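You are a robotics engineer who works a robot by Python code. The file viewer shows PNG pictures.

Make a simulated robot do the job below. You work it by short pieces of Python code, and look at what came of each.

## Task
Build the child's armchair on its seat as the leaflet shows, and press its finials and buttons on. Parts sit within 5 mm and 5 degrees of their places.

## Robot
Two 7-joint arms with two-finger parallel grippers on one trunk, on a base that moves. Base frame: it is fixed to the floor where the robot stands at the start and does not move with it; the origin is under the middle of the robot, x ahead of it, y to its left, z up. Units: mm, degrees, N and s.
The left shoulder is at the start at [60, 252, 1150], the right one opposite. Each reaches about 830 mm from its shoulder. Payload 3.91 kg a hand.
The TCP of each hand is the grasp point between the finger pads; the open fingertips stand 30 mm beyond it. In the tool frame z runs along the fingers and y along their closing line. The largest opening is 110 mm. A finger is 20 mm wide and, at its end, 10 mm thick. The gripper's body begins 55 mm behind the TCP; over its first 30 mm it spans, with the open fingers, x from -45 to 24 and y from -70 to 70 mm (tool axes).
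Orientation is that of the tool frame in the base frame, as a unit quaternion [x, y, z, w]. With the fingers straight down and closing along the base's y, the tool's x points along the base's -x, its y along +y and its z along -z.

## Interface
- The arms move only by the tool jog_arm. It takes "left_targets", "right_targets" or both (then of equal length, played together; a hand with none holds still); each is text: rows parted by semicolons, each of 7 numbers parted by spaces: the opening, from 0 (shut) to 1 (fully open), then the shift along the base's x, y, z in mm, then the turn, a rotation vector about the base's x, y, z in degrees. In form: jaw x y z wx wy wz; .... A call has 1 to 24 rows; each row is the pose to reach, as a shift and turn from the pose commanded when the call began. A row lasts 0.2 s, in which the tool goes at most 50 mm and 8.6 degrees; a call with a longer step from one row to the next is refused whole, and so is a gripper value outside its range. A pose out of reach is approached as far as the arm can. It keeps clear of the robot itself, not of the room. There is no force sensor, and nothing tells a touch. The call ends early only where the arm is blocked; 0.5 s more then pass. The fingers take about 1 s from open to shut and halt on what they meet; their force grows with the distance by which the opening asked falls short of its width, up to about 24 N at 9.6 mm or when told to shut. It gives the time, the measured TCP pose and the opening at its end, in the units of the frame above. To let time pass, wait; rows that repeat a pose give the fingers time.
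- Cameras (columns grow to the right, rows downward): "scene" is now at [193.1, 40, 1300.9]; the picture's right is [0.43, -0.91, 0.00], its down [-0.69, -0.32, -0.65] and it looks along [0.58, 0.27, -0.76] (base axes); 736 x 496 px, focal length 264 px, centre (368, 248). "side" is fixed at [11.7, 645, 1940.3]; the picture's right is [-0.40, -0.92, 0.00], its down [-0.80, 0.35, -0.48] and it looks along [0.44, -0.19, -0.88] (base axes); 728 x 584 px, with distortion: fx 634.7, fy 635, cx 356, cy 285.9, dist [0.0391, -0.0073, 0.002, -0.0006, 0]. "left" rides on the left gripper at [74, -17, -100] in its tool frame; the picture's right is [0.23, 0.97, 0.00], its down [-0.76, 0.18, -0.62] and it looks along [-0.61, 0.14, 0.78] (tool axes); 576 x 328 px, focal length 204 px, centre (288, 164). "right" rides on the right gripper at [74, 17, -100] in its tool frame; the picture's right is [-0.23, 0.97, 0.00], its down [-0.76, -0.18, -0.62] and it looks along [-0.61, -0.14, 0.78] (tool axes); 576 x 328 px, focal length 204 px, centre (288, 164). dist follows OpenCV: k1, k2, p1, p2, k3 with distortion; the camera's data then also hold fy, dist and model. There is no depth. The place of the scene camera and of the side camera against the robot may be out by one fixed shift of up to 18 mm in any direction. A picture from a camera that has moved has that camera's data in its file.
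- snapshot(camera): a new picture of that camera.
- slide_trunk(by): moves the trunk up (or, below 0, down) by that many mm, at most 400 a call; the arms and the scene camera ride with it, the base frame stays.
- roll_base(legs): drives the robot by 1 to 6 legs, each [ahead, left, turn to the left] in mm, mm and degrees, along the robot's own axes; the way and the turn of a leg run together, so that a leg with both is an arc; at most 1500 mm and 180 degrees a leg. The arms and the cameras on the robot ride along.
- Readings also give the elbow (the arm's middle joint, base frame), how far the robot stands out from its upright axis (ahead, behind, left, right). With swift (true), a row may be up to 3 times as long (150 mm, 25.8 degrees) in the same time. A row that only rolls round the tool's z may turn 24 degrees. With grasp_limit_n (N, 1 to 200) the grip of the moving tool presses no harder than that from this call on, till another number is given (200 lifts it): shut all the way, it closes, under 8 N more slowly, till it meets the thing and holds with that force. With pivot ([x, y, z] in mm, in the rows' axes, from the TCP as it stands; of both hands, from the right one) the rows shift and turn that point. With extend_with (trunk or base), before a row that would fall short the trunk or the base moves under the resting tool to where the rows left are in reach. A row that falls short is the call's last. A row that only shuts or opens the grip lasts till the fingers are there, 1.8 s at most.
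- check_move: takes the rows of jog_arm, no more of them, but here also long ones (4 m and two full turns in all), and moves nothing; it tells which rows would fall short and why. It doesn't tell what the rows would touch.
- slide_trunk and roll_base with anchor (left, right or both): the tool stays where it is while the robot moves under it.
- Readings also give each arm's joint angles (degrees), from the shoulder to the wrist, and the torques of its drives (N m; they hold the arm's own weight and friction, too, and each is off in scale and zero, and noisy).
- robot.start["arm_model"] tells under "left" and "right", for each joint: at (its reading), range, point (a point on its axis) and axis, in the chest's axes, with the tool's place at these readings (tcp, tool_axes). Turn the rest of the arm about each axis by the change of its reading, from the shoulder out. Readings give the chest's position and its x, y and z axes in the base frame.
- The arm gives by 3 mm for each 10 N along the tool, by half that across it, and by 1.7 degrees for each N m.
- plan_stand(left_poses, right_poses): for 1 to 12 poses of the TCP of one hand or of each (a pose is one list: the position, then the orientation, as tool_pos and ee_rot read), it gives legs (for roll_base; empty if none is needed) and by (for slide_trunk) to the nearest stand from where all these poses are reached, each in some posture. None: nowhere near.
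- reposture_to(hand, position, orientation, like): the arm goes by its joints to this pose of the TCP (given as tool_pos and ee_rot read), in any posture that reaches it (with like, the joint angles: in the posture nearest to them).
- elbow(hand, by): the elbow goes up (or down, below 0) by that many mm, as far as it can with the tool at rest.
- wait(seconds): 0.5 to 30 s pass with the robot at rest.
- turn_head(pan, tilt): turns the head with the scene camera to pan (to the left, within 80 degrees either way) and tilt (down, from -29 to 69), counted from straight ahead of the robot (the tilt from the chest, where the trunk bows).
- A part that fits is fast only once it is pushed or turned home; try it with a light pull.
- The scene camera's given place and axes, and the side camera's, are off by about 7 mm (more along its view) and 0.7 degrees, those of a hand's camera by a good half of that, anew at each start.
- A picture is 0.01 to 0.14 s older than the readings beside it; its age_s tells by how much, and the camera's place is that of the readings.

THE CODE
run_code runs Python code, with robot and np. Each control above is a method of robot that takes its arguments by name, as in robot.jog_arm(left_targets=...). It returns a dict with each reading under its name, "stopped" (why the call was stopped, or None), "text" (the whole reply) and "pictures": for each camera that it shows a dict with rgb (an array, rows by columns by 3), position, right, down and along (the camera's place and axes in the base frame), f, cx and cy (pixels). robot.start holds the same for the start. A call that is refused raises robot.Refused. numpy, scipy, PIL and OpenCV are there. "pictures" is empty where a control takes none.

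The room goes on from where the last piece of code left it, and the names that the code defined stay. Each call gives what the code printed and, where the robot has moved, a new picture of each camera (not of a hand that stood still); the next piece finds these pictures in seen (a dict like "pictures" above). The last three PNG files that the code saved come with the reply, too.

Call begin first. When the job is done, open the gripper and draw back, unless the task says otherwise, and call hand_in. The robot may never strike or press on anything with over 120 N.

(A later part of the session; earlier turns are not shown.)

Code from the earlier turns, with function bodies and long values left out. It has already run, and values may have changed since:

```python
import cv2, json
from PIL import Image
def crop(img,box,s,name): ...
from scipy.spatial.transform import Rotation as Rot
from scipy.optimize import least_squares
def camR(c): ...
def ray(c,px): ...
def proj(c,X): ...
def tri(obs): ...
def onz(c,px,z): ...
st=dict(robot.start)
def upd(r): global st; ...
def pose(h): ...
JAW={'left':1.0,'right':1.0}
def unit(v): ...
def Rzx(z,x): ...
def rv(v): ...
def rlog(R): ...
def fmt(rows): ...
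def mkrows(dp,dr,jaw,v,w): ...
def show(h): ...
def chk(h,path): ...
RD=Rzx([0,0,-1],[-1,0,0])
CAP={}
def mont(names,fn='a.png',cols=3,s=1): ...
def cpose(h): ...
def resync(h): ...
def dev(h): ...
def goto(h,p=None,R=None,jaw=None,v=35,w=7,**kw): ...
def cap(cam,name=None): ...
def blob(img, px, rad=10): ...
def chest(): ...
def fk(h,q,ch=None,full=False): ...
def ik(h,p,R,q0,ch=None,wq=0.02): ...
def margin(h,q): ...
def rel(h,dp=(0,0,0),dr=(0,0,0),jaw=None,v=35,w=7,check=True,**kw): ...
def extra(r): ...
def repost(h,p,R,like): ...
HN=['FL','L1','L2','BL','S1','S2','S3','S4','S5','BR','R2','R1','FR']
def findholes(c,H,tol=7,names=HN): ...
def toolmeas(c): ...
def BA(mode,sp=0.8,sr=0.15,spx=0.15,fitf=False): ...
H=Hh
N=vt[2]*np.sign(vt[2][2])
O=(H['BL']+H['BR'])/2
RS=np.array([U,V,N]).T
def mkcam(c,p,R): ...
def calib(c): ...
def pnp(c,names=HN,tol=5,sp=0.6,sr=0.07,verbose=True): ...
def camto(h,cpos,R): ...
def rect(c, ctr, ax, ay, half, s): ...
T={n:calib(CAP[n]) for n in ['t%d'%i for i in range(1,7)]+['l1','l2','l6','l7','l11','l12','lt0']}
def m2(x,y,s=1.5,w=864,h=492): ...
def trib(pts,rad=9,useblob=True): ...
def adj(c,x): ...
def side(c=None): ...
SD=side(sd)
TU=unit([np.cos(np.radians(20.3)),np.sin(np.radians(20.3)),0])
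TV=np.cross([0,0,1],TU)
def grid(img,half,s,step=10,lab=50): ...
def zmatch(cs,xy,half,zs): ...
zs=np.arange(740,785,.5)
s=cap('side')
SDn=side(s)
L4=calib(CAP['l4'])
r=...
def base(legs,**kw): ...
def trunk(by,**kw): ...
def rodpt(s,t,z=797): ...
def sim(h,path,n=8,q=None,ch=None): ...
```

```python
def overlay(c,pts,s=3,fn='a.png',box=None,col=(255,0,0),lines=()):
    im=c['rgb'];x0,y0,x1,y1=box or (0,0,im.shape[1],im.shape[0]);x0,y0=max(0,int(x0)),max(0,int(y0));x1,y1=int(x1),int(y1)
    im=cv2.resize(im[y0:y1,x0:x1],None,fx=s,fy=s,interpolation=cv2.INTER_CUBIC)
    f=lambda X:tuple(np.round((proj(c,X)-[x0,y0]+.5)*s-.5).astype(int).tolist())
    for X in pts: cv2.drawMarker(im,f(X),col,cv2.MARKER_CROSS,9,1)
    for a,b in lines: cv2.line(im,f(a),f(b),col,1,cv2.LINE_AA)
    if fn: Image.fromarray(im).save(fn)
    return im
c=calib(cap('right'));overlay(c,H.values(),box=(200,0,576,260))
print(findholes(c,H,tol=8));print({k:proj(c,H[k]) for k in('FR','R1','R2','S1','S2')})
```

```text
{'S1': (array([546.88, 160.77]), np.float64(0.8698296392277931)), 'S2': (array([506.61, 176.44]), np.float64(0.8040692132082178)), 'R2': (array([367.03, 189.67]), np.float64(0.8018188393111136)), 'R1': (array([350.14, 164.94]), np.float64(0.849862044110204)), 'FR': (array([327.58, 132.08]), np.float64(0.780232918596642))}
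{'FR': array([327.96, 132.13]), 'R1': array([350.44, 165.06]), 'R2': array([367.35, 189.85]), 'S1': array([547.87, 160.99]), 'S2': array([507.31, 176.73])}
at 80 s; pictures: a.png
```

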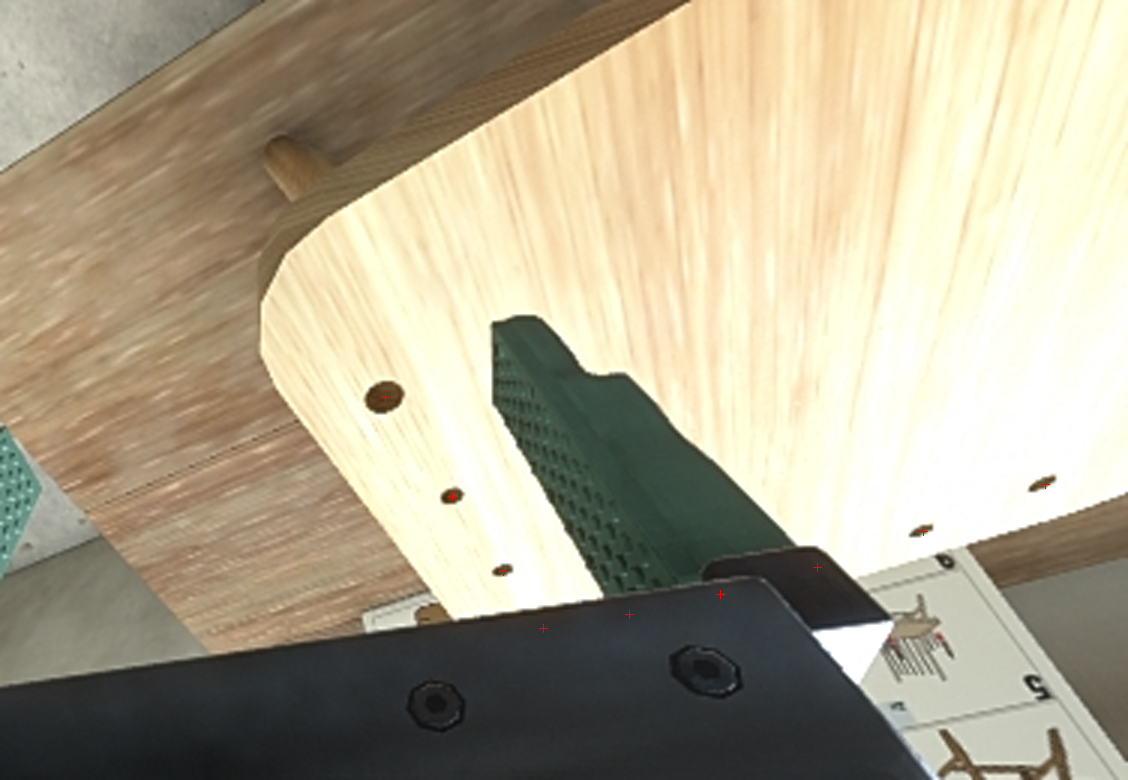

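```python
def pnp(c,names=HN,tol=4,sp=0.6,sr=0.07,verbose=True):
    c=calib(c);ob=findholes(c,H,tol=tol,names=[k for k in names if k not in FILLED])
    ob={k:v for k,v in ob.items() if 0.72<v[1]<1.25}
    if len(ob)<2:
        if verbose: print('pnp: too few',list(ob))
        return c
    X=np.array([H[k] for k in ob]);u=np.array([v[0] for v in ob.values()])
    def f(x): return np.r_[((proj(mkcam(c,c['P']+x[:3],rv(x[3:])@c['R']),X)-u)/0.08).ravel(),x[:3]/sp,x[3:]/sr]
    s=least_squares(f,np.zeros(6),loss='cauchy',f_scale=2);d=mkcam(c,c['P']+s.x[:3],rv(s.x[3:])@c['R']);d['nob']=len(ob)
    if verbose: print('pnp',list(ob),'shift',s.x,'maxres %.2f'%(np.abs(s.fun[:-6]).max()*0.08))
    return d
FILLED=set()
c=pnp(cap('right'))
Rp=Rzx([0,0,-1],TU)
for yaw,k in((-35,'S5'),(-45,'S5'),(-35,'S3'),(-25,'S1')):
    Ri=RS@rv([0,0,yaw])@Rzx([1,0,0],[0,0,1])
    path=[(rodpt(0,-112,950),Rzx([0,0,-1],TV)),(rodpt(0,-112,950),Rp),(rodpt(0,-112,803),Rp),(rodpt(0,-112,950),Rp),(np.array([620,480,1100]),Ri),(H[k]+N*160,Ri),(H[k]+N*100,Ri)]
    print(yaw,k);sim('left',path,n=4);chk('left',path)
```

```text
pnp ['S1', 'S2', 'R2', 'R1', 'FR'] shift [-0.17  0.19  0.45  0.06 -0.   -0.  ] maxres 0.06
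-35 S5
[  89.   70.  -36.  106.   85. -115.  -40.] err 0.0 margin 0 elbow [ 240.  756. 1015.]
[  90.   71.  -38.  106.   86. -114. -130.] err 0.0 margin 1 elbow [ 238.  757. 1018.]
[  73.   73.  -44.  106.   77.  -92. -132.] err 0.0 margin 7 elbow [213. 761. 990.]
[  90.   71.  -38.  106.   86. -114. -130.] err 0.0 margin 1 elbow [ 238.  757. 1019.]
[  77.   62.  -26.  127.   37.  -48. -134.] err 0.0 margin 16 elbow [257. 736. 966.]
[ 108.  -17.  -56.   60.   -8.  -54. -121.] err 0.0 margin 6 elbow [ 423.  329. 1004.]
[ 101.  -15.  -59.   62.  -14.  -53. -116.] err 0.0 margin 7 elbow [416. 335. 967.]
left hand would fall short: row 5, 6, 7 (row 5: joint 7 at its end (1 is at the shoulder); short by 27.0 mm and 33.0 degrees; another posture of the arm reaches the last pose; with extend_with the robot looks for a place from which the rows are in reach)
-45 S5
[  89.   70.  -36.  106.   85. -115.  -40.] err 0.0 margin 0 elbow [ 240.  756. 1015.]
[  90.   71.  -38.  106.   86. -114. -130.] err 0.0 margin 1 elbow [ 238.  757. 1018.]
[  73.   73.  -44.  106.   77.  -92. -132.] err 0.0 margin 7 elbow [213. 761. 990.]
[  90.   71.  -38.  106.   86. -114. -130.] err 0.0 margin 1 elbow [ 238.  757. 1019.]
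[  75.   65.  -23.  123.   55.  -37. -149.] err 0.0 margin 18 elbow [243. 744. 971.]
[ 104.  -14.  -51.   64.   -0.  -46. -132.] err 0.0 margin 9 elbow [425. 345. 986.]
[  97.  -13.  -53.   66.   -7.  -43. -129.] err 0.0 margin 9 elbow [413. 349. 946.]
left hand would fall short: row 5, 6, 7 (row 5: joint 1, 5 at its end (1 is at the shoulder); short by 10.0 mm and 11.0 degrees; another posture of the arm reaches the last pose; with extend_with the robot looks for a place from which the rows are in reach)
-35 S3
[  89.   70.  -36.  106.   85. -115.  -40.] err 0.0 margin 0 elbow [ 240.  756. 1015.]
[  90.   71.  -38.  106.   86. -114. -130.] err 0.0 margin 1 elbow [ 238.  757. 1018.]
[  73.   73.  -44.  106.   77.  -92. -132.] err 0.0 margin 7 elbow [213. 761. 990.]
[  90.   71.  -38.  106.   86. -114. -130.] err 0.0 margin 1 elbow [ 238.  757. 1019.]
[  77.   62.  -26.  127.   37.  -48. -134.] err 0.0 margin 16 elbow [257. 736. 966.]
[ 102.   -3.  -54.   82.   -3.  -61. -126.] err 0.0 margin 20 elbow [434. 407. 967.]
[  95.   -2.  -57.   84.   -9.  -59. -122.] err 0.0 margin 20 elbow [421. 414. 930.]
left hand would fall short: row 5, 6, 7 (row 5: joint 7 at its end (1 is at the shoulder); short by 27.0 mm and 33.0 degrees; another posture of the arm reaches the last pose; with extend_with the robot looks for a place from which the rows are in reach)
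-25 S1
[  89.   70.  -36.  106.   85. -115.  -40.] err 0.0 margin 0 elbow [ 240.  756. 1015.]
[  90.   71.  -38.  106.   86. -114. -130.] err 0.0 margin 1 elbow [ 238.  757. 1018.]
[  73.   73.  -44.  106.   77.  -92. -132.] err 0.0 margin 7 elbow [213. 761. 990.]
[  90.   71.  -38.  106.   86. -114. -130.] err 0.0 margin 1 elbow [ 238.  757. 1019.]
[  83.   59.  -32.  130.   25.  -62. -125.] err 0.0 margin 14 elbow [277. 727. 968.]
[ 101.    7.  -57.   98.   -5.  -78. -121.] err 0.0 margin 17 elbow [436. 464. 963.]
[  95.    9.  -61.  100.  -11.  -75. -117.] err 0.0 margin 30 elbow [421. 472. 928.]
left hand would fall short: row 5, 6, 7 (row 5: joint 7 at its end (1 is at the shoulder); short by 39.0 mm and 47.0 degrees; another posture of the arm reaches the last pose; with extend_with the robot looks for a place from which the rows are in reach)
at 80 s; pictures: scene, side
```

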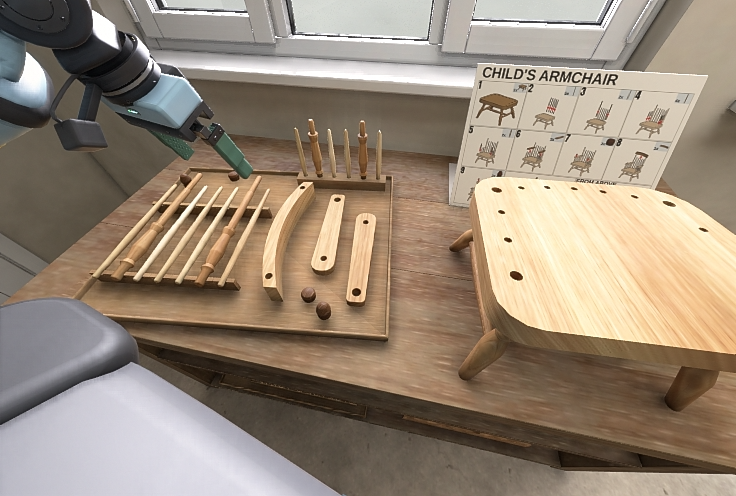

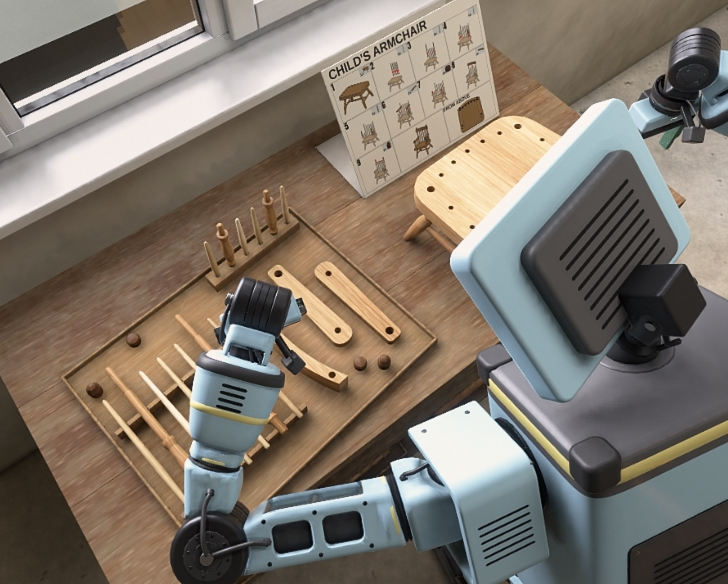

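```python
trunk(100);base([[10,-60,0]]);show('left');show('right')
Rp=Rzx([0,0,-1],TU)
for yaw,k,t in((-35,'S5',-112),(-25,'S5',-112),(-25,'S3',8),(-15,'S1',128)):
    Ri=RS@rv([0,0,yaw])@Rzx([1,0,0],[0,0,1])
    path=[(rodpt(0,t,950),Rzx([0,0,-1],TV)),(rodpt(0,t,950),Rp),(rodpt(0,t,803),Rp),(rodpt(0,t,950),Rp),(np.array([620,560,1100]),RS@Rzx([1,0,0],[0,0,1])),(H[k]+N*180,Ri),(H[k]+N*100,Ri)]
    print(yaw,k);sim('left',path,n=3);chk('left',path)
```

```text
None [] [79.4, 197.4, 1176.9] [[0.9158, -0.0027, -0.4016], [0.003, 1.0, 0.0], [0.4016, -0.0012, 0.9158]] [-429.0, 86.0]
None [] [50.5, 136.2, -0.4] [87.5, 137.5, 1175.0] [534.0, 280.0, 642.0, 583.0]
left p [ 491.8  554.3 1100. ] z [ 0.34 -0.   -0.94] x [-0.94  0.   -0.34] w 110.1 q [73.4, 72.4, -21.2, 119.0, 81.0, -105.7, 35.4] el [208.8, 703.3, 1117.9]
right p [ 530.5 -192.5 1150.3] z [-0.  0. -1.] x [-1. -0. -0.] w 110.1 q [121.6, 54.6, -70.3, 97.8, 98.9, -115.1, 45.7] el [317.3, -369.1, 1207.4]
-35 S5
[  63.   73.  -32.   97.   78. -100.  -53.] err 0.0 margin 15 elbow [ 199.  702. 1095.]
[  65.   74.  -36.   97.   79.  -98. -143.] err 0.0 margin 16 elbow [ 198.  704. 1102.]
[  54.   68.  -42.   89.   71.  -80. -146.] err 0.0 margin 23 elbow [ 200.  690. 1054.]
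[  65.   74.  -36.   97.   79.  -98. -143.] err 0.0 margin 17 elbow [ 198.  704. 1102.]
[  55.   68.  -31.  124.   -1.  -63. -107.] err 0.0 margin 20 elbow [ 201.  693. 1063.]
[  89.   -6.  -58.   71.  -12.  -51. -118.] err 0.0 margin 17 elbow [ 411.  329. 1044.]
[  81.   -6.  -61.   69.  -22.  -46. -110.] err 0.0 margin 17 elbow [ 391.  330. 1003.]
left hand would fall short: row 6, 7 (row 6: the arm would meet the robot's body; short by 31.0 mm and 19.0 degrees; another posture of the arm reaches the last pose; with extend_with the robot looks for a place from which the rows are in reach)
-25 S5
[  63.   73.  -32.   97.   78. -100.  -53.] err 0.0 margin 15 elbow [ 199.  702. 1095.]
[  65.   74.  -36.   97.   79.  -98. -143.] err 0.0 margin 16 elbow [ 198.  704. 1102.]
[  54.   68.  -42.   89.   71.  -80. -146.] err 0.0 margin 23 elbow [ 200.  690. 1054.]
[  65.   74.  -36.   97.   79.  -98. -143.] err 0.0 margin 17 elbow [ 198.  704. 1102.]
[  55.   68.  -31.  124.   -1.  -63. -107.] err 0.0 margin 20 elbow [ 201.  693. 1063.]
[  90.  -11.  -59.   66.  -19.  -60. -113.] err 0.0 margin 12 elbow [ 408.  302. 1053.]
[  83.  -10.  -64.   64.  -27.  -57. -105.] err 0.0 margin 13 elbow [ 392.  304. 1015.]
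left hand would fall short: row 6, 7 (row 6: the arm would meet the robot's body; short by 44.0 mm and 27.0 degrees; another posture of the arm reaches the last pose; with extend_with the robot looks for a place from which the rows are in reach)
-25 S3
[ 56.  86. -33.  86.  87. -89. -71.] err 0.0 margin 24 elbow [ 151.  720. 1146.]
[  57.   86.  -34.   86.   87.  -89. -161.] err 0.0 margin 11 elbow [ 151.  720. 1146.]
[  48.   77.  -40.   77.   81.  -73. -164.] err 0.0 margin 8 elbow [ 168.  708. 1089.]
[  56.   86.  -33.   86.   87.  -89. -161.] err 0.0 margin 10 elbow [ 151.  720. 1146.]
[  58.   70.  -36.  124.   -1.  -63. -104.] err 0.0 margin 20 elbow [ 202.  696. 1075.]
[  87.    4.  -60.   85.  -13.  -65. -116.] err 0.0 margin 23 elbow [ 411.  387. 1030.]
[  79.    5.  -63.   84.  -22.  -60. -109.] err 0.0 margin 28 elbow [390. 390. 991.]
left hand would fall short: row 6, 7 (row 6: the arm would meet the robot's body; short by 23.0 mm and 18.0 degrees; another posture of the arm reaches the last pose; with extend_with the robot looks for a place from which the rows are in reach)
-15 S1
[ 64.  88. -43.  65.  90. -87. -93.] err 0.0 margin 28 elbow [ 146.  721. 1156.]
[  48.   92.  -32.   73.   90.  -82. -172.] err 22.7 margin 0 elbow [ 133.  722. 1173.]
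[  67.   83.  -69.   65.   90.  -62. -172.] err 25.7 margin 0 elbow [ 162.  716. 1124.]
[  53.   92.  -36.   73.   90.  -82. -172.] err 23.7 margin 0 elbow [ 133.  723. 1172.]
[  66.   73.  -44.  124.   -1.  -63. -100.] err 0.0 margin 18 elbow [ 203.  701. 1093.]
[  87.   14.  -63.  100.  -13.  -80. -112.] err 0.0 margin 21 elbow [ 407.  445. 1031.]
[  80.   15.  -68.   98.  -22.  -76. -105.] err 0.0 margin 36 elbow [386. 450. 993.]
left hand would fall short: row 2, 3, 4, 5 (row 2: joint 7 at its end (1 is at the shoulder); short by 3.0 mm and 10.0 degrees; another posture of the arm reaches the last pose; with extend_with the robot looks for a place from which the rows are in reach)
at 83 s; pictures: scene, right, left, side
```

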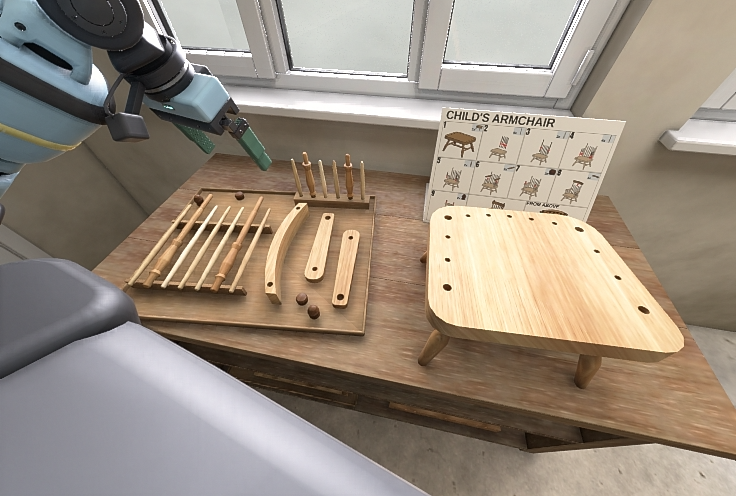

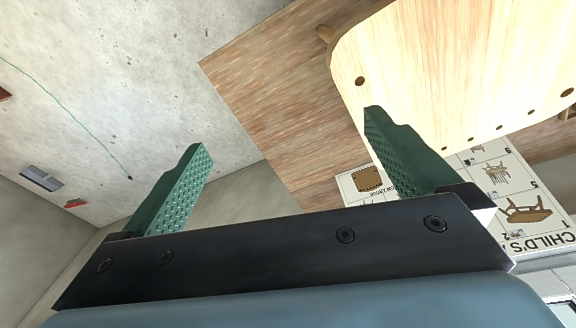

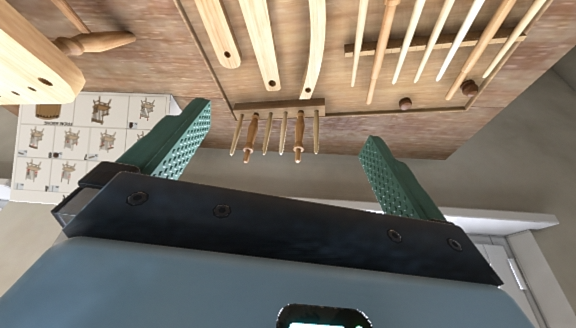

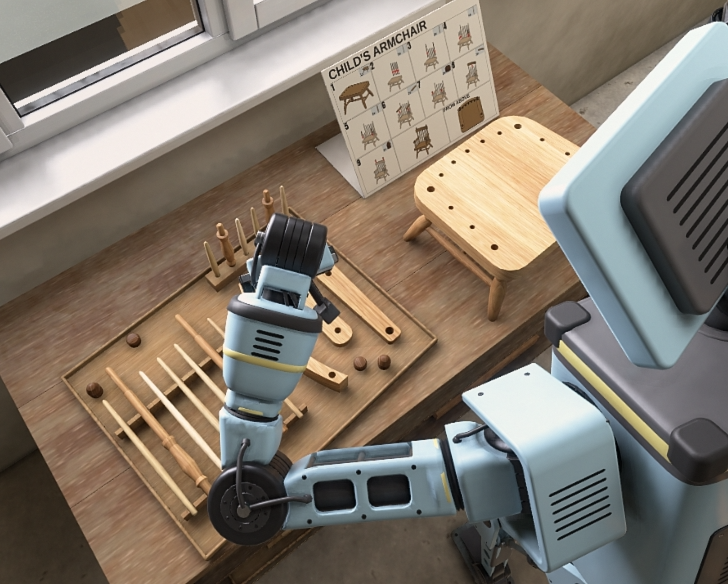

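```python
def elbow(h,by):
    r=upd(robot.elbow(hand=h,by=by));print(r['stopped'],extra(r),st[h+'_elbow'],dev(h));return r
goto('left',rodpt(0,-112,980),Rzx([0,0,-1],TV));show('left')
elbow('left',80)
goto('left',rodpt(0,-112,900),Rp,jaw=0.30);show('left')
c=calib(cap('left','p1'))
overlay(c,[rodpt(s,t) for s in(-100,0,100) for t in(-152,-112,-72,-32)])
for yaw,k in((-35,'S5'),(-25,'S3')):
    Ri=RS@rv([0,0,yaw])@Rzx([1,0,0],[0,0,1])
    path=[(rodpt(0,-112,803),Rp),(rodpt(0,-112,950),Rp),(np.array([620,560,1100]),RS@Rzx([1,0,0],[0,0,1])),(H[k]+N*180,Ri),(H[k]+N*100,Ri)]
    chk('left',path)
```

```text
left p [500.7 646.7 980.2] z [ 0. -0. -1.] x [-0.34  0.94 -0.  ] w 110.1 q [68.1, 73.0, -33.3, 96.7, 79.3, -103.5, -53.5] el [204.6, 702.8, 1102.6]
None [] [198.4, 707.9, 1182.3] (array([2.14, 1.04, 1.2 ]), array([0.  , 0.  , 0.06]))
left p [499.  645.6 901.2] z [-0.    0.01 -1.  ] x [ 0.94  0.34 -0.  ] w 33.0 q [109.7, 77.1, -101.3, 94.6, 88.0, -76.3, -142.0] el [208.1, 710.0, 1164.1]
every row is in reach
every row is in reach
at 91 s; pictures: scene, left, side, a.png
```

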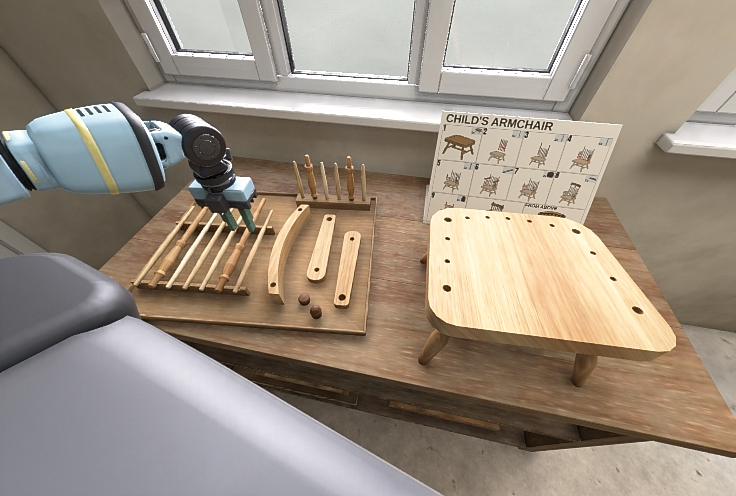

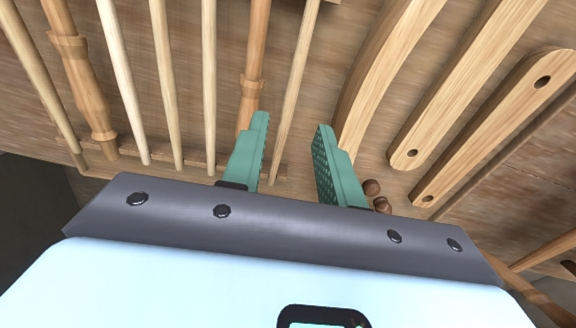

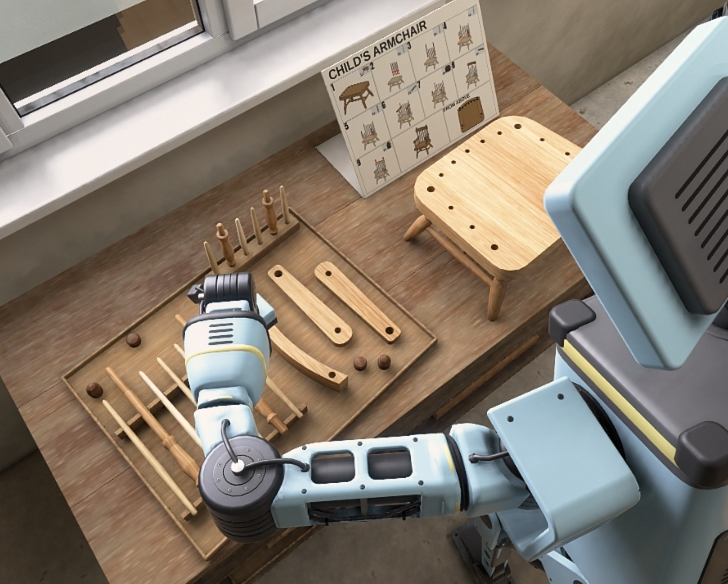

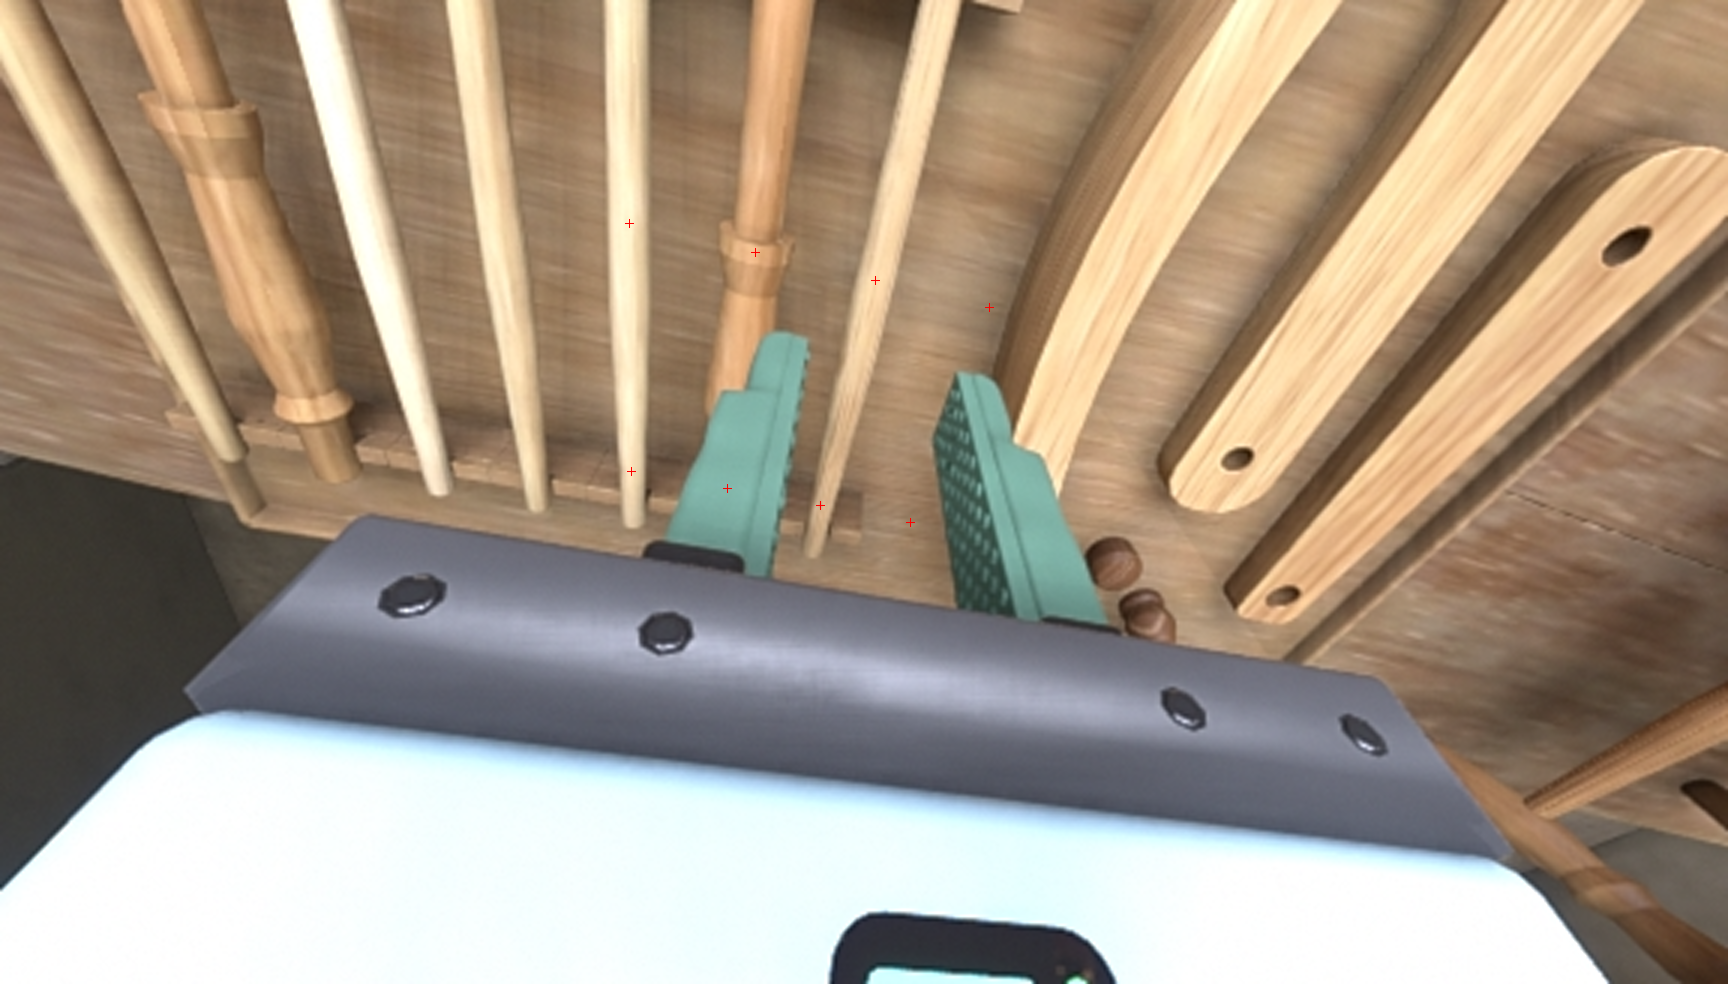

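```python
from scipy.ndimage import gaussian_filter1d, map_coordinates
def samp(c,G):
    m=proj(c,G);im=c['rgb'].astype(np.float32)
    return np.stack([map_coordinates(im[...,k],[m[...,1],m[...,0]],order=1,cval=np.nan) for k in range(3)],-1)
def edges(c,P0,A,ss,rf,tol=3,ds=3,rtol=1.2):
    # rows: s, point, lateral dir, offset, radius, strength
    out=[];w=np.arange(-22,22.01,.1)
    for s in ss:
        X=P0+A*s;vw=X-c['position'];L=unit(np.cross(A,vw));dist=np.linalg.norm(vw-A*(vw@A))
        if vw@c['along']<20: continue
        G=X+w[None,:,None]*L+np.linspace(-ds,ds,7)[:,None,None]*A
        I=samp(c,G).mean(0)
        mmpx=1/np.linalg.norm(proj(c,X+L)-proj(c,X))
        r=rf(s);m=np.abs(w)<r+tol+2
        if np.isnan(I[m]).any(): continue
        I=np.nan_to_num(I);g=np.linalg.norm(gaussian_filter1d(I,5*mmpx,axis=0,order=1),axis=1)*10*mmpx
        o=np.arange(-tol,tol+.01,.1)[:,None];rr=(r+np.arange(-rtol,rtol+.01,.05))[None,:]
        gl=np.interp(o-rr,w,g);gr=np.interp(o+rr,w,g);sc=np.sqrt(gl*gr)
        i,j=np.unravel_index(sc.argmax(),sc.shape)
        if i in(0,len(o)-1) or j in(0,rr.size-1): continue
        out.append((s,X+o[i,0]*L,L,o[i,0],rr[0,j]/np.sqrt(1+(rr[0,j]/dist)**2),min(gl[i,j],gr[i,j]),mmpx))
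    return out
def fitrod(cs,P0,A,ss,rf,tol=3,prior=(5,3),minst=6,it=2,verbose=True,rtol=1.2):
    A=unit(A);P0=np.array(P0,float);e1=unit(np.cross(A,[0.3,0.5,0.1]));e2=np.cross(A,e1);Pi,Ai=P0.copy(),A.copy()
    for k in range(it):
        ob=[]
        for i,c in enumerate(cs):
            s_=ss[i] if isinstance(ss,list) else ss
            ob+=[(i,)+e for e in edges(c,Pi,Ai,s_,rf,tol if k==0 else min(tol,1.6),rtol=rtol) if e[5]>minst]
        def line(x): return P0+x[0]*e1+x[1]*e2,unit(A+np.radians(x[2])*e1+np.radians(x[3])*e2)
        def f(x):
            p,a=line(x);return np.r_[[((p+a*o[1]-o[2])@o[3])/(0.15*o[7]) for o in ob],x[:2]/prior[0],x[2:]/prior[1]]
        s=least_squares(f,np.zeros(4),loss='soft_l1');s=least_squares(f,s.x,loss='cauchy',f_scale=1.5);Pi,Ai=line(s.x)
    res=s.fun[:-4]*np.array([0.15*o[7] for o in ob])
    if verbose: print('  rodfit n/inl',[(sum(o[0]==i for o in ob),int(sum(abs(r)<.35*o[7] for r,o in zip(res,ob) if o[0]==i))) for i in range(len(cs))],'mad %.2f'%np.median(np.abs(res)))
    return Pi,Ai,ob
rsp=lambda s: np.interp(s,[0,25,106,255,272,279],[4.1,4.2,6,3.8,3.5,1.5])
rpo=lambda s: np.interp(s,[0,33,36,42,75,120,134,140,141,262,263,328],[7,7,11,8.5,12,8.5,11,11,7.5,7.5,5.5,5.5])
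T['p1']=c
ROD={}
for i,t in enumerate([-112,-72,-32,8,48,88,128]):
    po=i in(1,5)
    ss=np.r_[np.arange(45,118,8),np.arange(150,255,8)] if po else np.arange(20,260,8)
    p,a,ob=fitrod([T[n] for n in('p1','t1','t3','t4','t5','t6')]+[SD],rodpt(-131,t),TU,ss,rpo if po else rsp)
    ROD[i]=(p,a);print(i,(p-rodpt(0,0,0))@np.array([TU,TV,[0,0,1]]).T,np.degrees(a@TV).round(2),np.degrees(a[2]).round(2))
    if i in(1,2): print([(int(o[1]),round(o[5],1)) for o in ob if o[0]==0]);print([(int(o[1]),round(o[5],1)) for o in ob if o[0]==4])
```

```text
rodfit n/inl [(23, 14), (29, 17), (28, 27), (24, 7), (12, 12), (20, 14), (30, 30)] mad 0.22
0 [-131.   -113.27  799.08] 0.4 -0.17
  rodfit n/inl [(9, 9), (12, 4), (14, 13), (14, 13), (10, 7), (10, 7), (10, 10)] mad 0.20
1 [-131.    -73.55  799.67] 0.43 -0.26
[(61, np.float64(11.2)), (109, np.float64(8.7)), (117, np.float64(8.2)), (150, np.float64(6.8)), (158, np.float64(7.0)), (166, np.float64(7.2)), (174, np.float64(6.9)), (182, np.float64(7.2)), (190, np.float64(7.4))]
[(166, np.float64(7.0)), (174, np.float64(6.8)), (182, np.float64(7.2)), (190, np.float64(7.7)), (198, np.float64(7.8)), (206, np.float64(7.2)), (214, np.float64(8.0)), (222, np.float64(6.8)), (230, np.float64(6.6)), (238, np.float64(6.7))]
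  rodfit n/inl [(21, 18), (26, 19), (27, 27), (28, 17), (13, 11), (27, 18), (30, 30)] mad 0.21
2 [-131.    -33.17  799.36] 0.25 -0.11
[(20, np.float64(4.3)), (28, np.float64(4.6)), (36, np.float64(4.6)), (44, np.float64(4.9)), (52, np.float64(4.9)), (60, np.float64(5.1)), (68, np.float64(5.4)), (76, np.float64(5.5)), (84, np.float64(5.7)), (92, np.float64(5.8)), (100, np.float64(5.9)), (108, np.float64(6.0)), (116, np.float64(5.9)), (124, np.float64(5.7)), (132, np.float64(5.6)), (140, np.float64(5.6)), (148, np.float64(4.8)), (156, np.float64(4.7)), (164, np.float64(5.6)), (172, np.float64(5.4)), (180, np.float64(5.2))]
[(156, np.float64(5.8)), (164, np.float64(5.6)), (172, np.float64(5.4)), (180, np.float64(5.5)), (188, np.float64(5.5)), (196, np.float64(5.4)), (204, np.float64(5.0)), (212, np.float64(4.3)), (220, np.float64(4.2)), (228, np.float64(4.2)), (236, np.float64(4.0)), (244, np.float64(3.8)), (252, np.float64(3.5))]
  rodfit n/inl [(20, 16), (22, 13), (26, 26), (27, 19), (13, 8), (30, 24), (30, 24)] mad 0.30
3 [-131.      6.15  799.75] 0.48 -0.26
  rodfit n/inl [(19, 5), (14, 12), (26, 26), (25, 0), (13, 10), (30, 21), (30, 30)] mad 0.26
4 [-131.     47.13  799.05] 0.21 -0.16
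  rodfit n/inl [(6, 2), (5, 4), (13, 1), (16, 14), (3, 3), (10, 9), (19, 16)] mad 0.32
5 [-131.     86.67  797.18] 0.18 0.06
  rodfit n/inl [(13, 4), (0, 0), (25, 18), (24, 0), (14, 8), (16, 14), (30, 30)] mad 0.29
6 [-131.    126.92  798.23] 0.35 -0.03
at 91 s; pictures: none, as the robot has not moved
```

```python
def toolcam(c):
    h=c['cam'];return mkcam(c,np.zeros(3),np.eye(3))
tc=toolcam(CAP['p1'])
Image.fromarray(grid(rect(tc,[10,0,0],[0,1,0],[0,0,-1],(60,50),10),(60,50),10,5,10)).save('a.png')
```

```text
at 91 s; pictures: a.png
```

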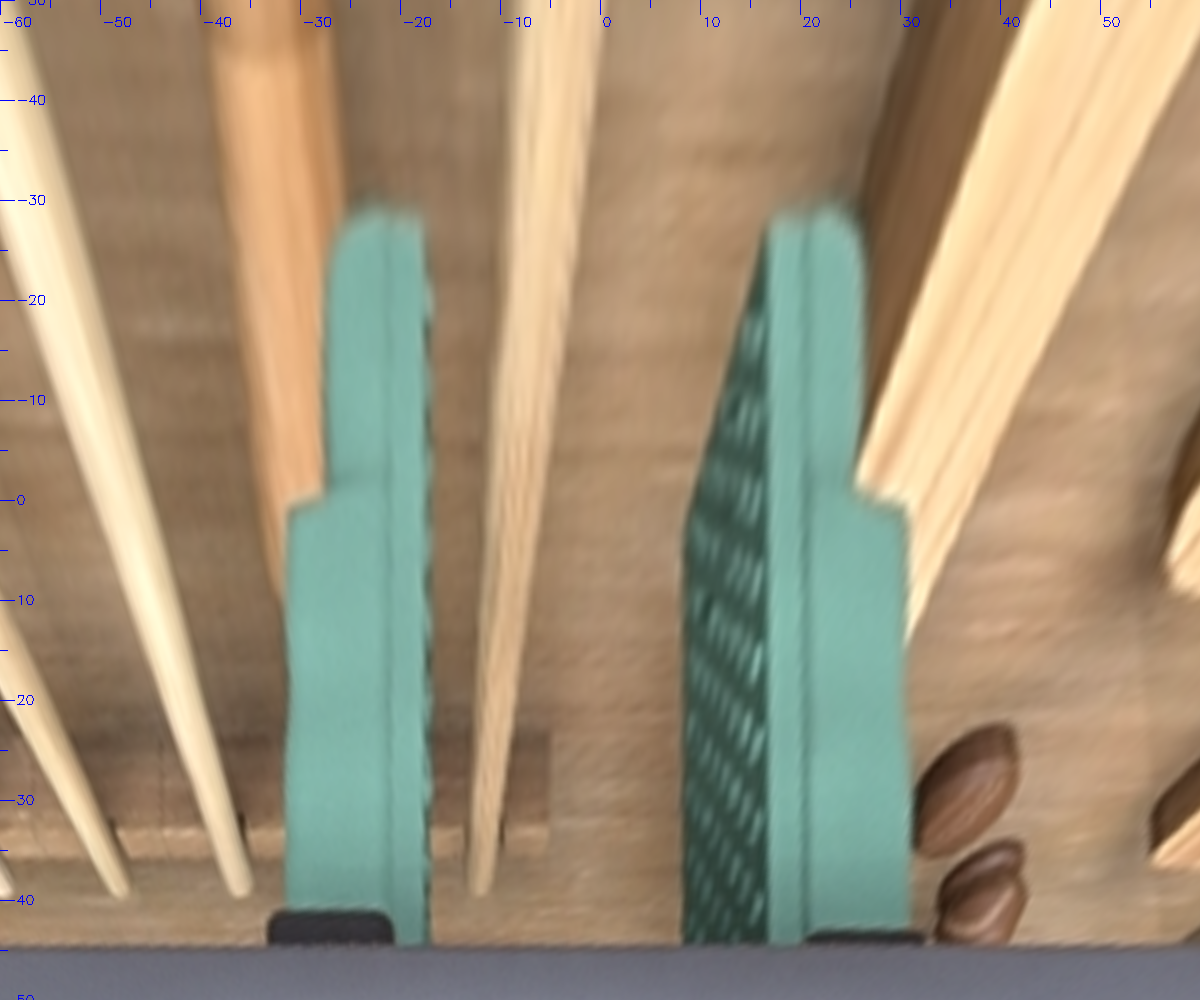

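```python
TU=unit([np.cos(np.radians(20.65)),np.sin(np.radians(20.65)),0]);TV=np.cross([0,0,1],TU);Rp=Rzx([0,0,-1],TU)
def grip(h,jaw,**kw):
    JAW[h]=jaw;r=upd(robot.jog_arm(**{h+'_targets':fmt([[jaw,0,0,0,0,0,0]]*2)},**kw));print('width',st[h+'_width'],r['stopped'],extra(r));return r
def rodgrasp(i,s): return ROD[i][0]+ROD[i][1]*s
g=rodgrasp(0,131)
goto('left',g+[0,0,50],Rp,jaw=0.22);print(dev('left'))
goto('left',g+[0,0,7],Rp,v=15);print(dev('left'))
c=calib(cap('left','p2'));print(c['P']-g)
grip('left',0);print(dev('left'))
c2=calib(cap('left','p3'))
rel('left',[0,0,25],v=10);c3=calib(cap('left','p4'));print(st['left_width'])
rel('left',[0,0,100]);show('left')
mont([c['rgb'][:230,170:430],c2['rgb'][:230,170:430],c3['rgb'][:230,170:430]],s=2)
```

```text
(array([-2.18,  0.89,  1.31]), array([ 0.18,  0.27, -0.03]))
(array([-0.78, -0.31,  2.01]), array([ 0.07,  0.25, -0.03]))
[-0.68 -0.14  8.7 ]
width 11.9 None []
(array([-0.78, -0.51,  2.21]), array([ 0.09,  0.13, -0.03]))
11.9
left p [498.1 642.4 932.5] z [-0.  0. -1.] x [ 0.94  0.35 -0.  ] w 11.9 q [112.1, 77.9, -99.8, 96.0, 88.8, -80.4, -141.0] el [201.6, 709.2, 1174.5]
at 95 s; pictures: scene, left, side, a.png
```

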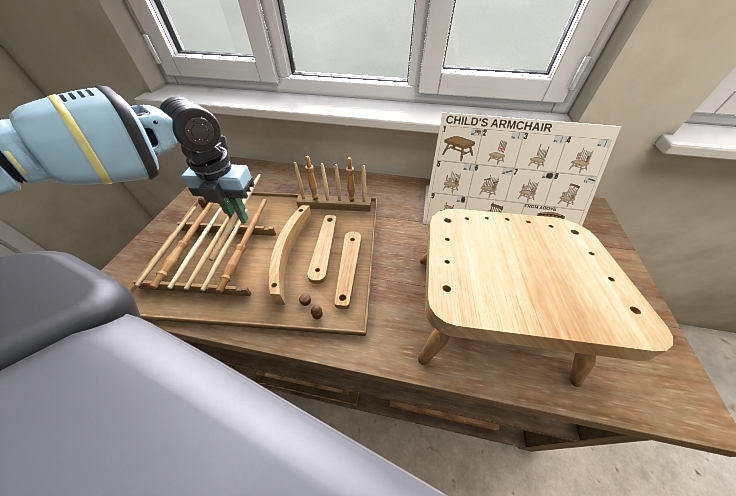

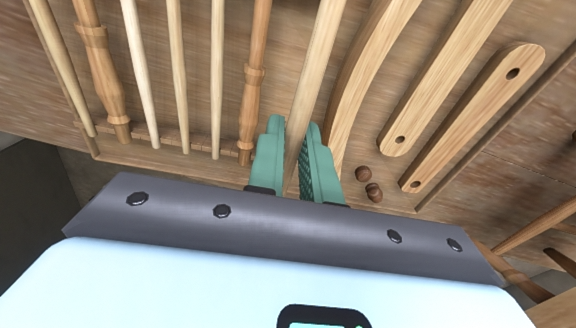

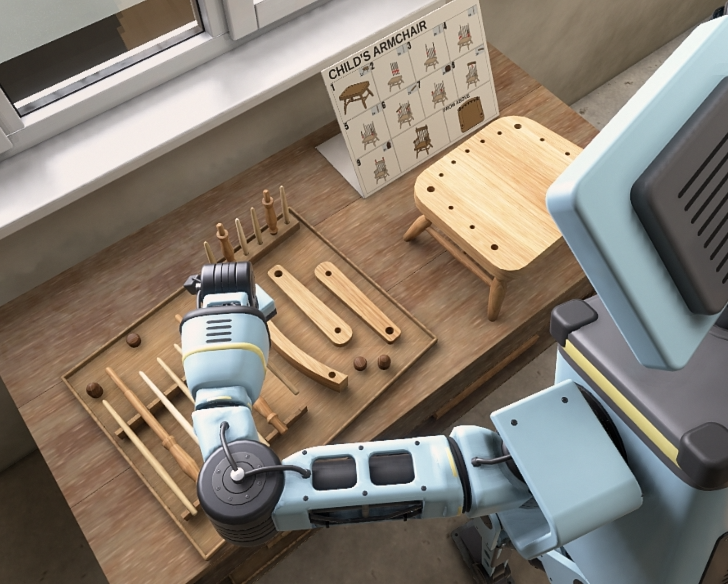

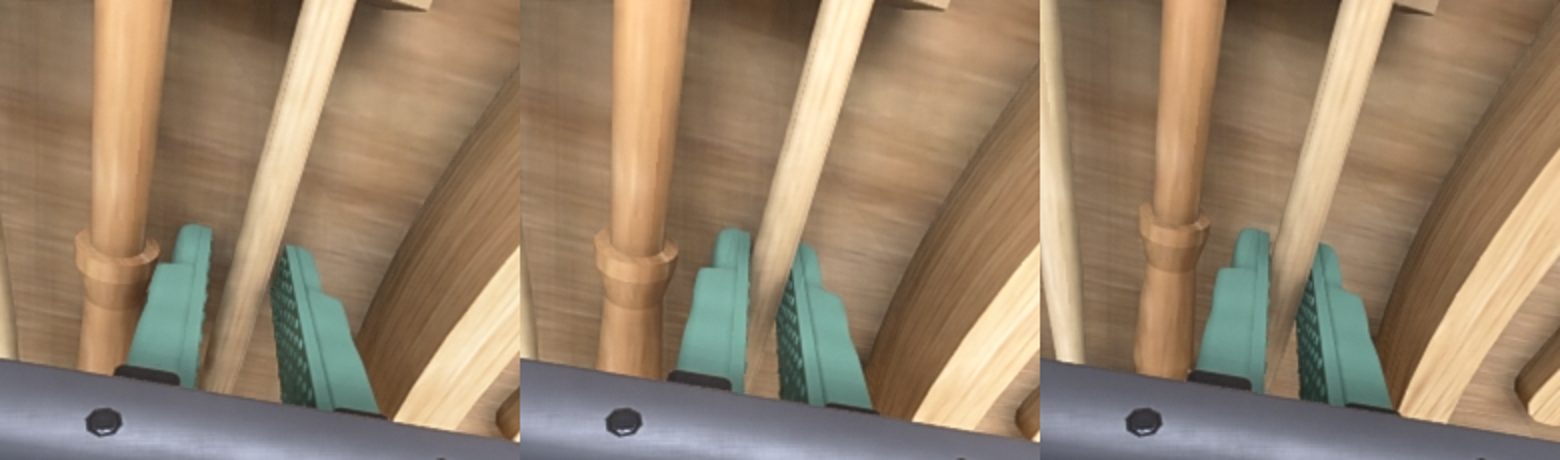

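```python
INH={}
INH['left']=((ROD[0][0]-c2['P'])@c2['R'],ROD[0][1]@c2['R']);print(INH)
def Rins(yaw): return RS@rv([0,0,yaw])@Rzx([1,0,0],[0,0,1])
def tcp_for(h,tip,R): return np.array(tip)-R@INH[h][0]
goto('left',[620,560,1110],Rins(0));show('left')
goto('left',[680,300,1130],Rins(-20));show('left')
goto('left',tcp_for('left',H['S5']+N*50,Rins(-30)),Rins(-30));show('left')
def obs_pose(tgt,az,hd=205,ht=140,pitch=22,h='right'):
    # az: heading of the line of sight in the seat frame
    Rz=RS@rv([0,0,az]);cpos=np.array(tgt)+Rz@np.array([-hd,0,ht]);R=Rz@rv([0,-pitch,0])@RD
    return camto(h,cpos,R),R
p,R=obs_pose(H['S5'],55);print(p,(p-H['S5'])@RS)
sim('right',[(p+[0,0,60],R),(p,R)]);chk('right',[(p+[0,0,60],R),(p,R)])
```

```text
{'left': (array([-130.25,    0.17,    8.57]), array([ 1., -0.,  0.]))}
left p [ 620.3  564.  1110.2] z [ 0.95  0.29 -0.1 ] x [0.09 0.03 1.  ] w 11.9 q [109.6, 77.0, -96.4, 122.8, -2.6, -63.0, -84.8] el [207.3, 705.6, 1171.7]
left p [ 679.2  301.6 1130. ] z [ 0.99 -0.06 -0.1 ] x [0.1  0.03 0.99] w 11.9 q [115.1, 42.9, -96.7, 115.2, 2.9, -68.9, -84.2] el [371.4, 593.3, 1178.7]
left p [ 741.    23.4 1120. ] z [ 0.97 -0.22 -0.09] x [0.1  0.03 0.99] w 11.9 q [110.6, -1.8, -94.2, 70.4, 2.8, -59.3, -84.9] el [433.2, 347.6, 1160.6]
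[ 725.53  -89.88 1021.69] [-42.34 -98.07  79.46]
[115.  20. -70.  37.  92. -97. -53.] err 0.0 margin 4 elbow [ 424. -202. 1196.]
[109.  22. -70.  41.  91. -92. -53.] err 0.0 margin 19 elbow [ 421. -212. 1163.]
every row is in reach
at 103 s; pictures: scene, left, side
```

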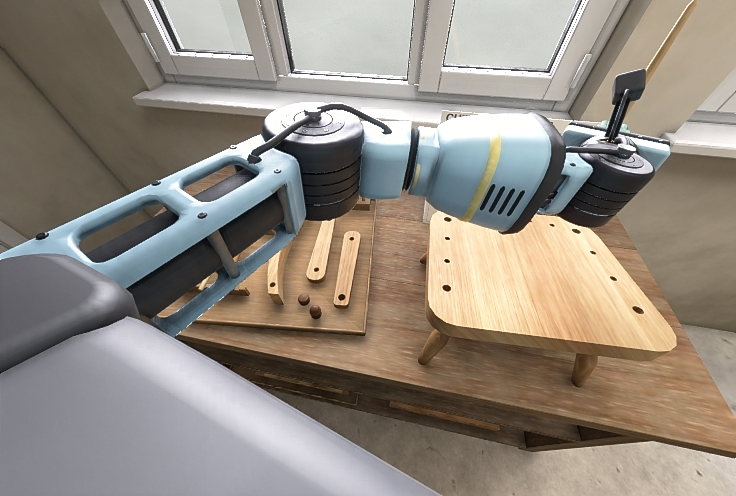

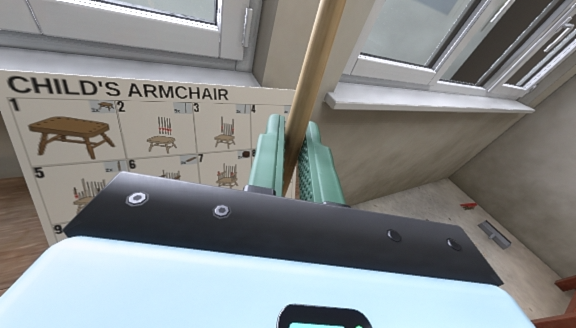

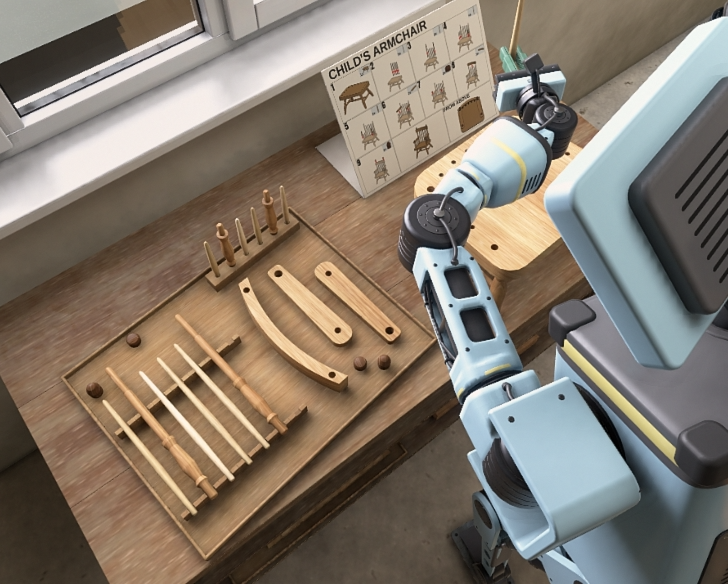

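```python
from scipy.spatial import cKDTree
def boxpts(x0,x1,y0,y1,z0,z1,d=7):
    xs,ys,zs=[np.linspace(a,b,max(2,int(np.ceil(abs(b-a)/d))+1)) for a,b in((x0,x1),(y0,y1),(z0,z1))]
    G=np.stack(np.meshgrid(xs,ys,zs,indexing='ij'),-1);m=np.zeros(G.shape[:3],bool)
    m[[0,-1]]=1;m[:,[0,-1]]=1;m[:,:,[0,-1]]=1;return G[m]
def cylpts(a,b,r,d=8):
    a=np.array(a,float);b=np.array(b,float);A=unit(b-a);e1=unit(np.cross(A,[.31,.57,.12]));e2=np.cross(A,e1)
    an=np.linspace(0,2*np.pi,max(6,int(2*np.pi*r/d)),endpoint=False);ring=np.cos(an)[:,None]*e1+np.sin(an)[:,None]*e2
    return np.concatenate([a+(b-a)*t+r*ring for t in np.linspace(0,1,max(2,int(np.linalg.norm(b-a)/d)+1))]+[e+f*r*ring for e in(a,b) for f in(.3,.65)])
def handpts(h,w):
    sg=-1 if h=='left' else 1;P=[]
    for s in(-1,1): P+=[boxpts(-10,10,s*w/2,s*(w/2+10),0,30,5),boxpts(-10,10,s*w/2,s*(w/2+15),-55,0)]
    P+=[boxpts(-45,24,-70,70,-85,-55),boxpts(-45,35,-62,62,-120,-85),cylpts([0,0,-120],[0,0,-245],50),boxpts(58,105,sg*18-22,sg*18+22,-135,-88),cylpts([40,0,-150],[80,sg*18,-125],12)]
    return np.concatenate(P)
def handw(h,p=None,R=None,w=None):
    p0,R0=cpose(h);p=p0 if p is None else p;R=R0 if R is None else R
    return handpts(h,st[h+'_width'] if w is None else w)@R.T+p
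def SP(u,v,n): return O+RS@np.array([u,v,n],float)
OBST={'seat':boxpts(-262,48,-172,172,-30,0,8)@RS.T+O,
      'leaflet':np.array([(1-b)*((1-a)*np.array([812,268,764])+a*np.array([915,-125,764]))+b*((1-a)*np.array([941,311,1036])+a*np.array([1050,-90,1036])) for a in np.linspace(0,1,40) for b in np.linspace(0,1,30)])}
def clear(h,p=None,R=None,w=None,other=True,skip=()):
    X=handw(h,p,R,w);tr=cKDTree(X);out={}
    for k,v in OBST.items():
        if k not in skip: out[k]=int(tr.query(v)[0].min())
    if other:
        o='left' if h=='right' else 'right';out[o]=int(tr.query(handw(o))[0].min())
    return {k:v for k,v in sorted(out.items(),key=lambda a:a[1])[:4]}
p,R=obs_pose(H['S5'],65)
print(clear('right',p,R));
goto('right',p+[-20,-40,70],R);goto('right',p,R);show('right')
pl=tcp_for('left',H['S5']+N*8,Rins(-30));print(clear('left',pl),clear('left',pl-N*35))
goto('left',pl,v=15)
c=pnp(cap('right','o1'))
def held(h):
    P,R=pose(h);return P+R@INH[h][0],R@INH[h][1]
tp,a=held('left')
overlay(c,[H['S5'],tp,tp+a*50],s=5,box=(170,60,440,230))
```

```text
{'left': 28, 'seat': 47, 'leaflet': 183}
Traceback (most recent call last):
  File "code35", line 31, in <module>
    goto('right',p+[-20,-40,70],R);goto('right',p,R);show('right')
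                                   ~~~~^^^^^^^^^^^^^
  File "code6", line 28, in goto
    return rel(h,dp,dr,jaw,v,w,**kw)
  File "code11", line 9, in rel
    if 'every row is in reach' not in rc['text']: raise RuntimeError('check: '+rc['text'])
                                                  ^^^^^^^^^^^^^^^^^^^^^^^^^^^^^^^^^^^^^^^^
RuntimeError: check: right hand would fall short: row 2, 3 (row 2: the arm is stretched; short by 10.0 mm and 0.0 degrees; the last pose is in reach with the trunk moved by -50.0 mm; with extend_with the robot looks for a place from which the rows are in reach)
at 106 s; pictures: scene, right, side
```

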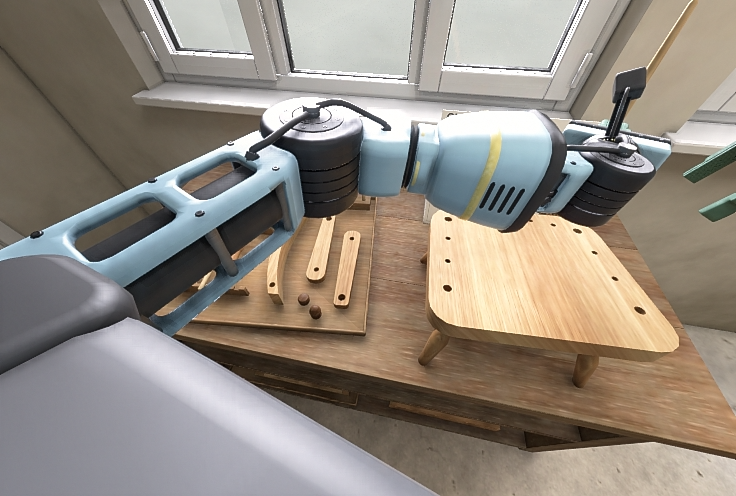

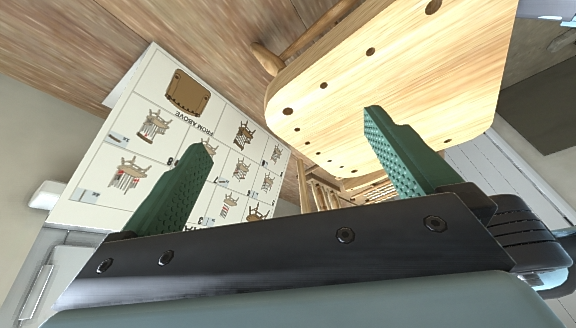

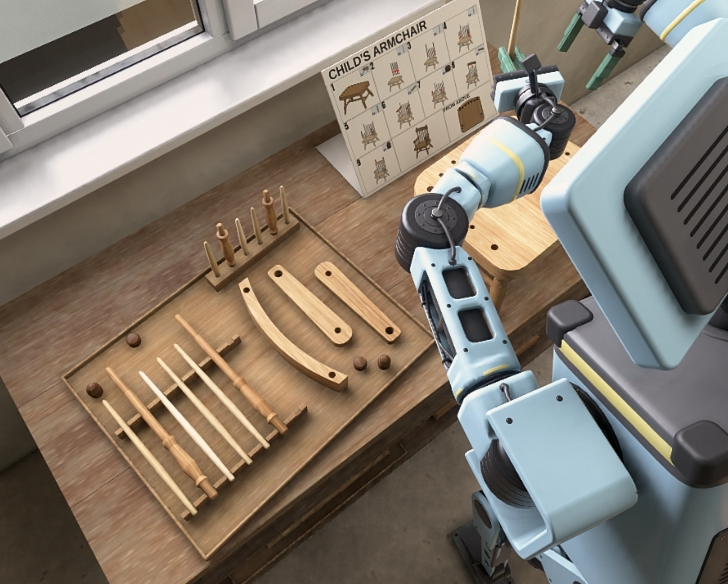

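```python
p,R=obs_pose(H['S5'],58,215,90,42)
print(clear('right',p,R));
goto('right',p+[-10,-20,20],R);goto('right',p,R);show('right')
pl=tcp_for('left',H['S5']+N*8,Rins(-30));print(clear('left',pl),clear('left',pl-N*35))
goto('left',pl,v=15)
c=pnp(cap('right','o1'))
def held(h):
    P,R=pose(h);return P+R@INH[h][0],R@INH[h][1]
tp,a=held('left')
overlay(c,[H['S5'],tp,tp+a*50],s=5,box=(170,40,440,210))
```

```text
{'left': 33, 'seat': 38, 'leaflet': 190}
right p [ 729.7  -84.5 1008.9] z [ 0.1   0.62 -0.78] x [-0.25 -0.74 -0.62] w 110.1 q [102.6, 27.7, -66.0, 44.3, 105.9, -81.6, -60.7] el [405.3, -245.4, 1132.1]
{'right': 30, 'seat': 88, 'leaflet': 228} {'right': 18, 'seat': 53, 'leaflet': 216}
pnp ['FL', 'L1', 'L2', 'S2', 'S3', 'S4', 'S5', 'BR', 'R2'] shift [-0.14 -0.27  0.82  0.03  0.01  0.09] maxres 0.38
at 109 s; pictures: scene, right, left, side, a.png
```

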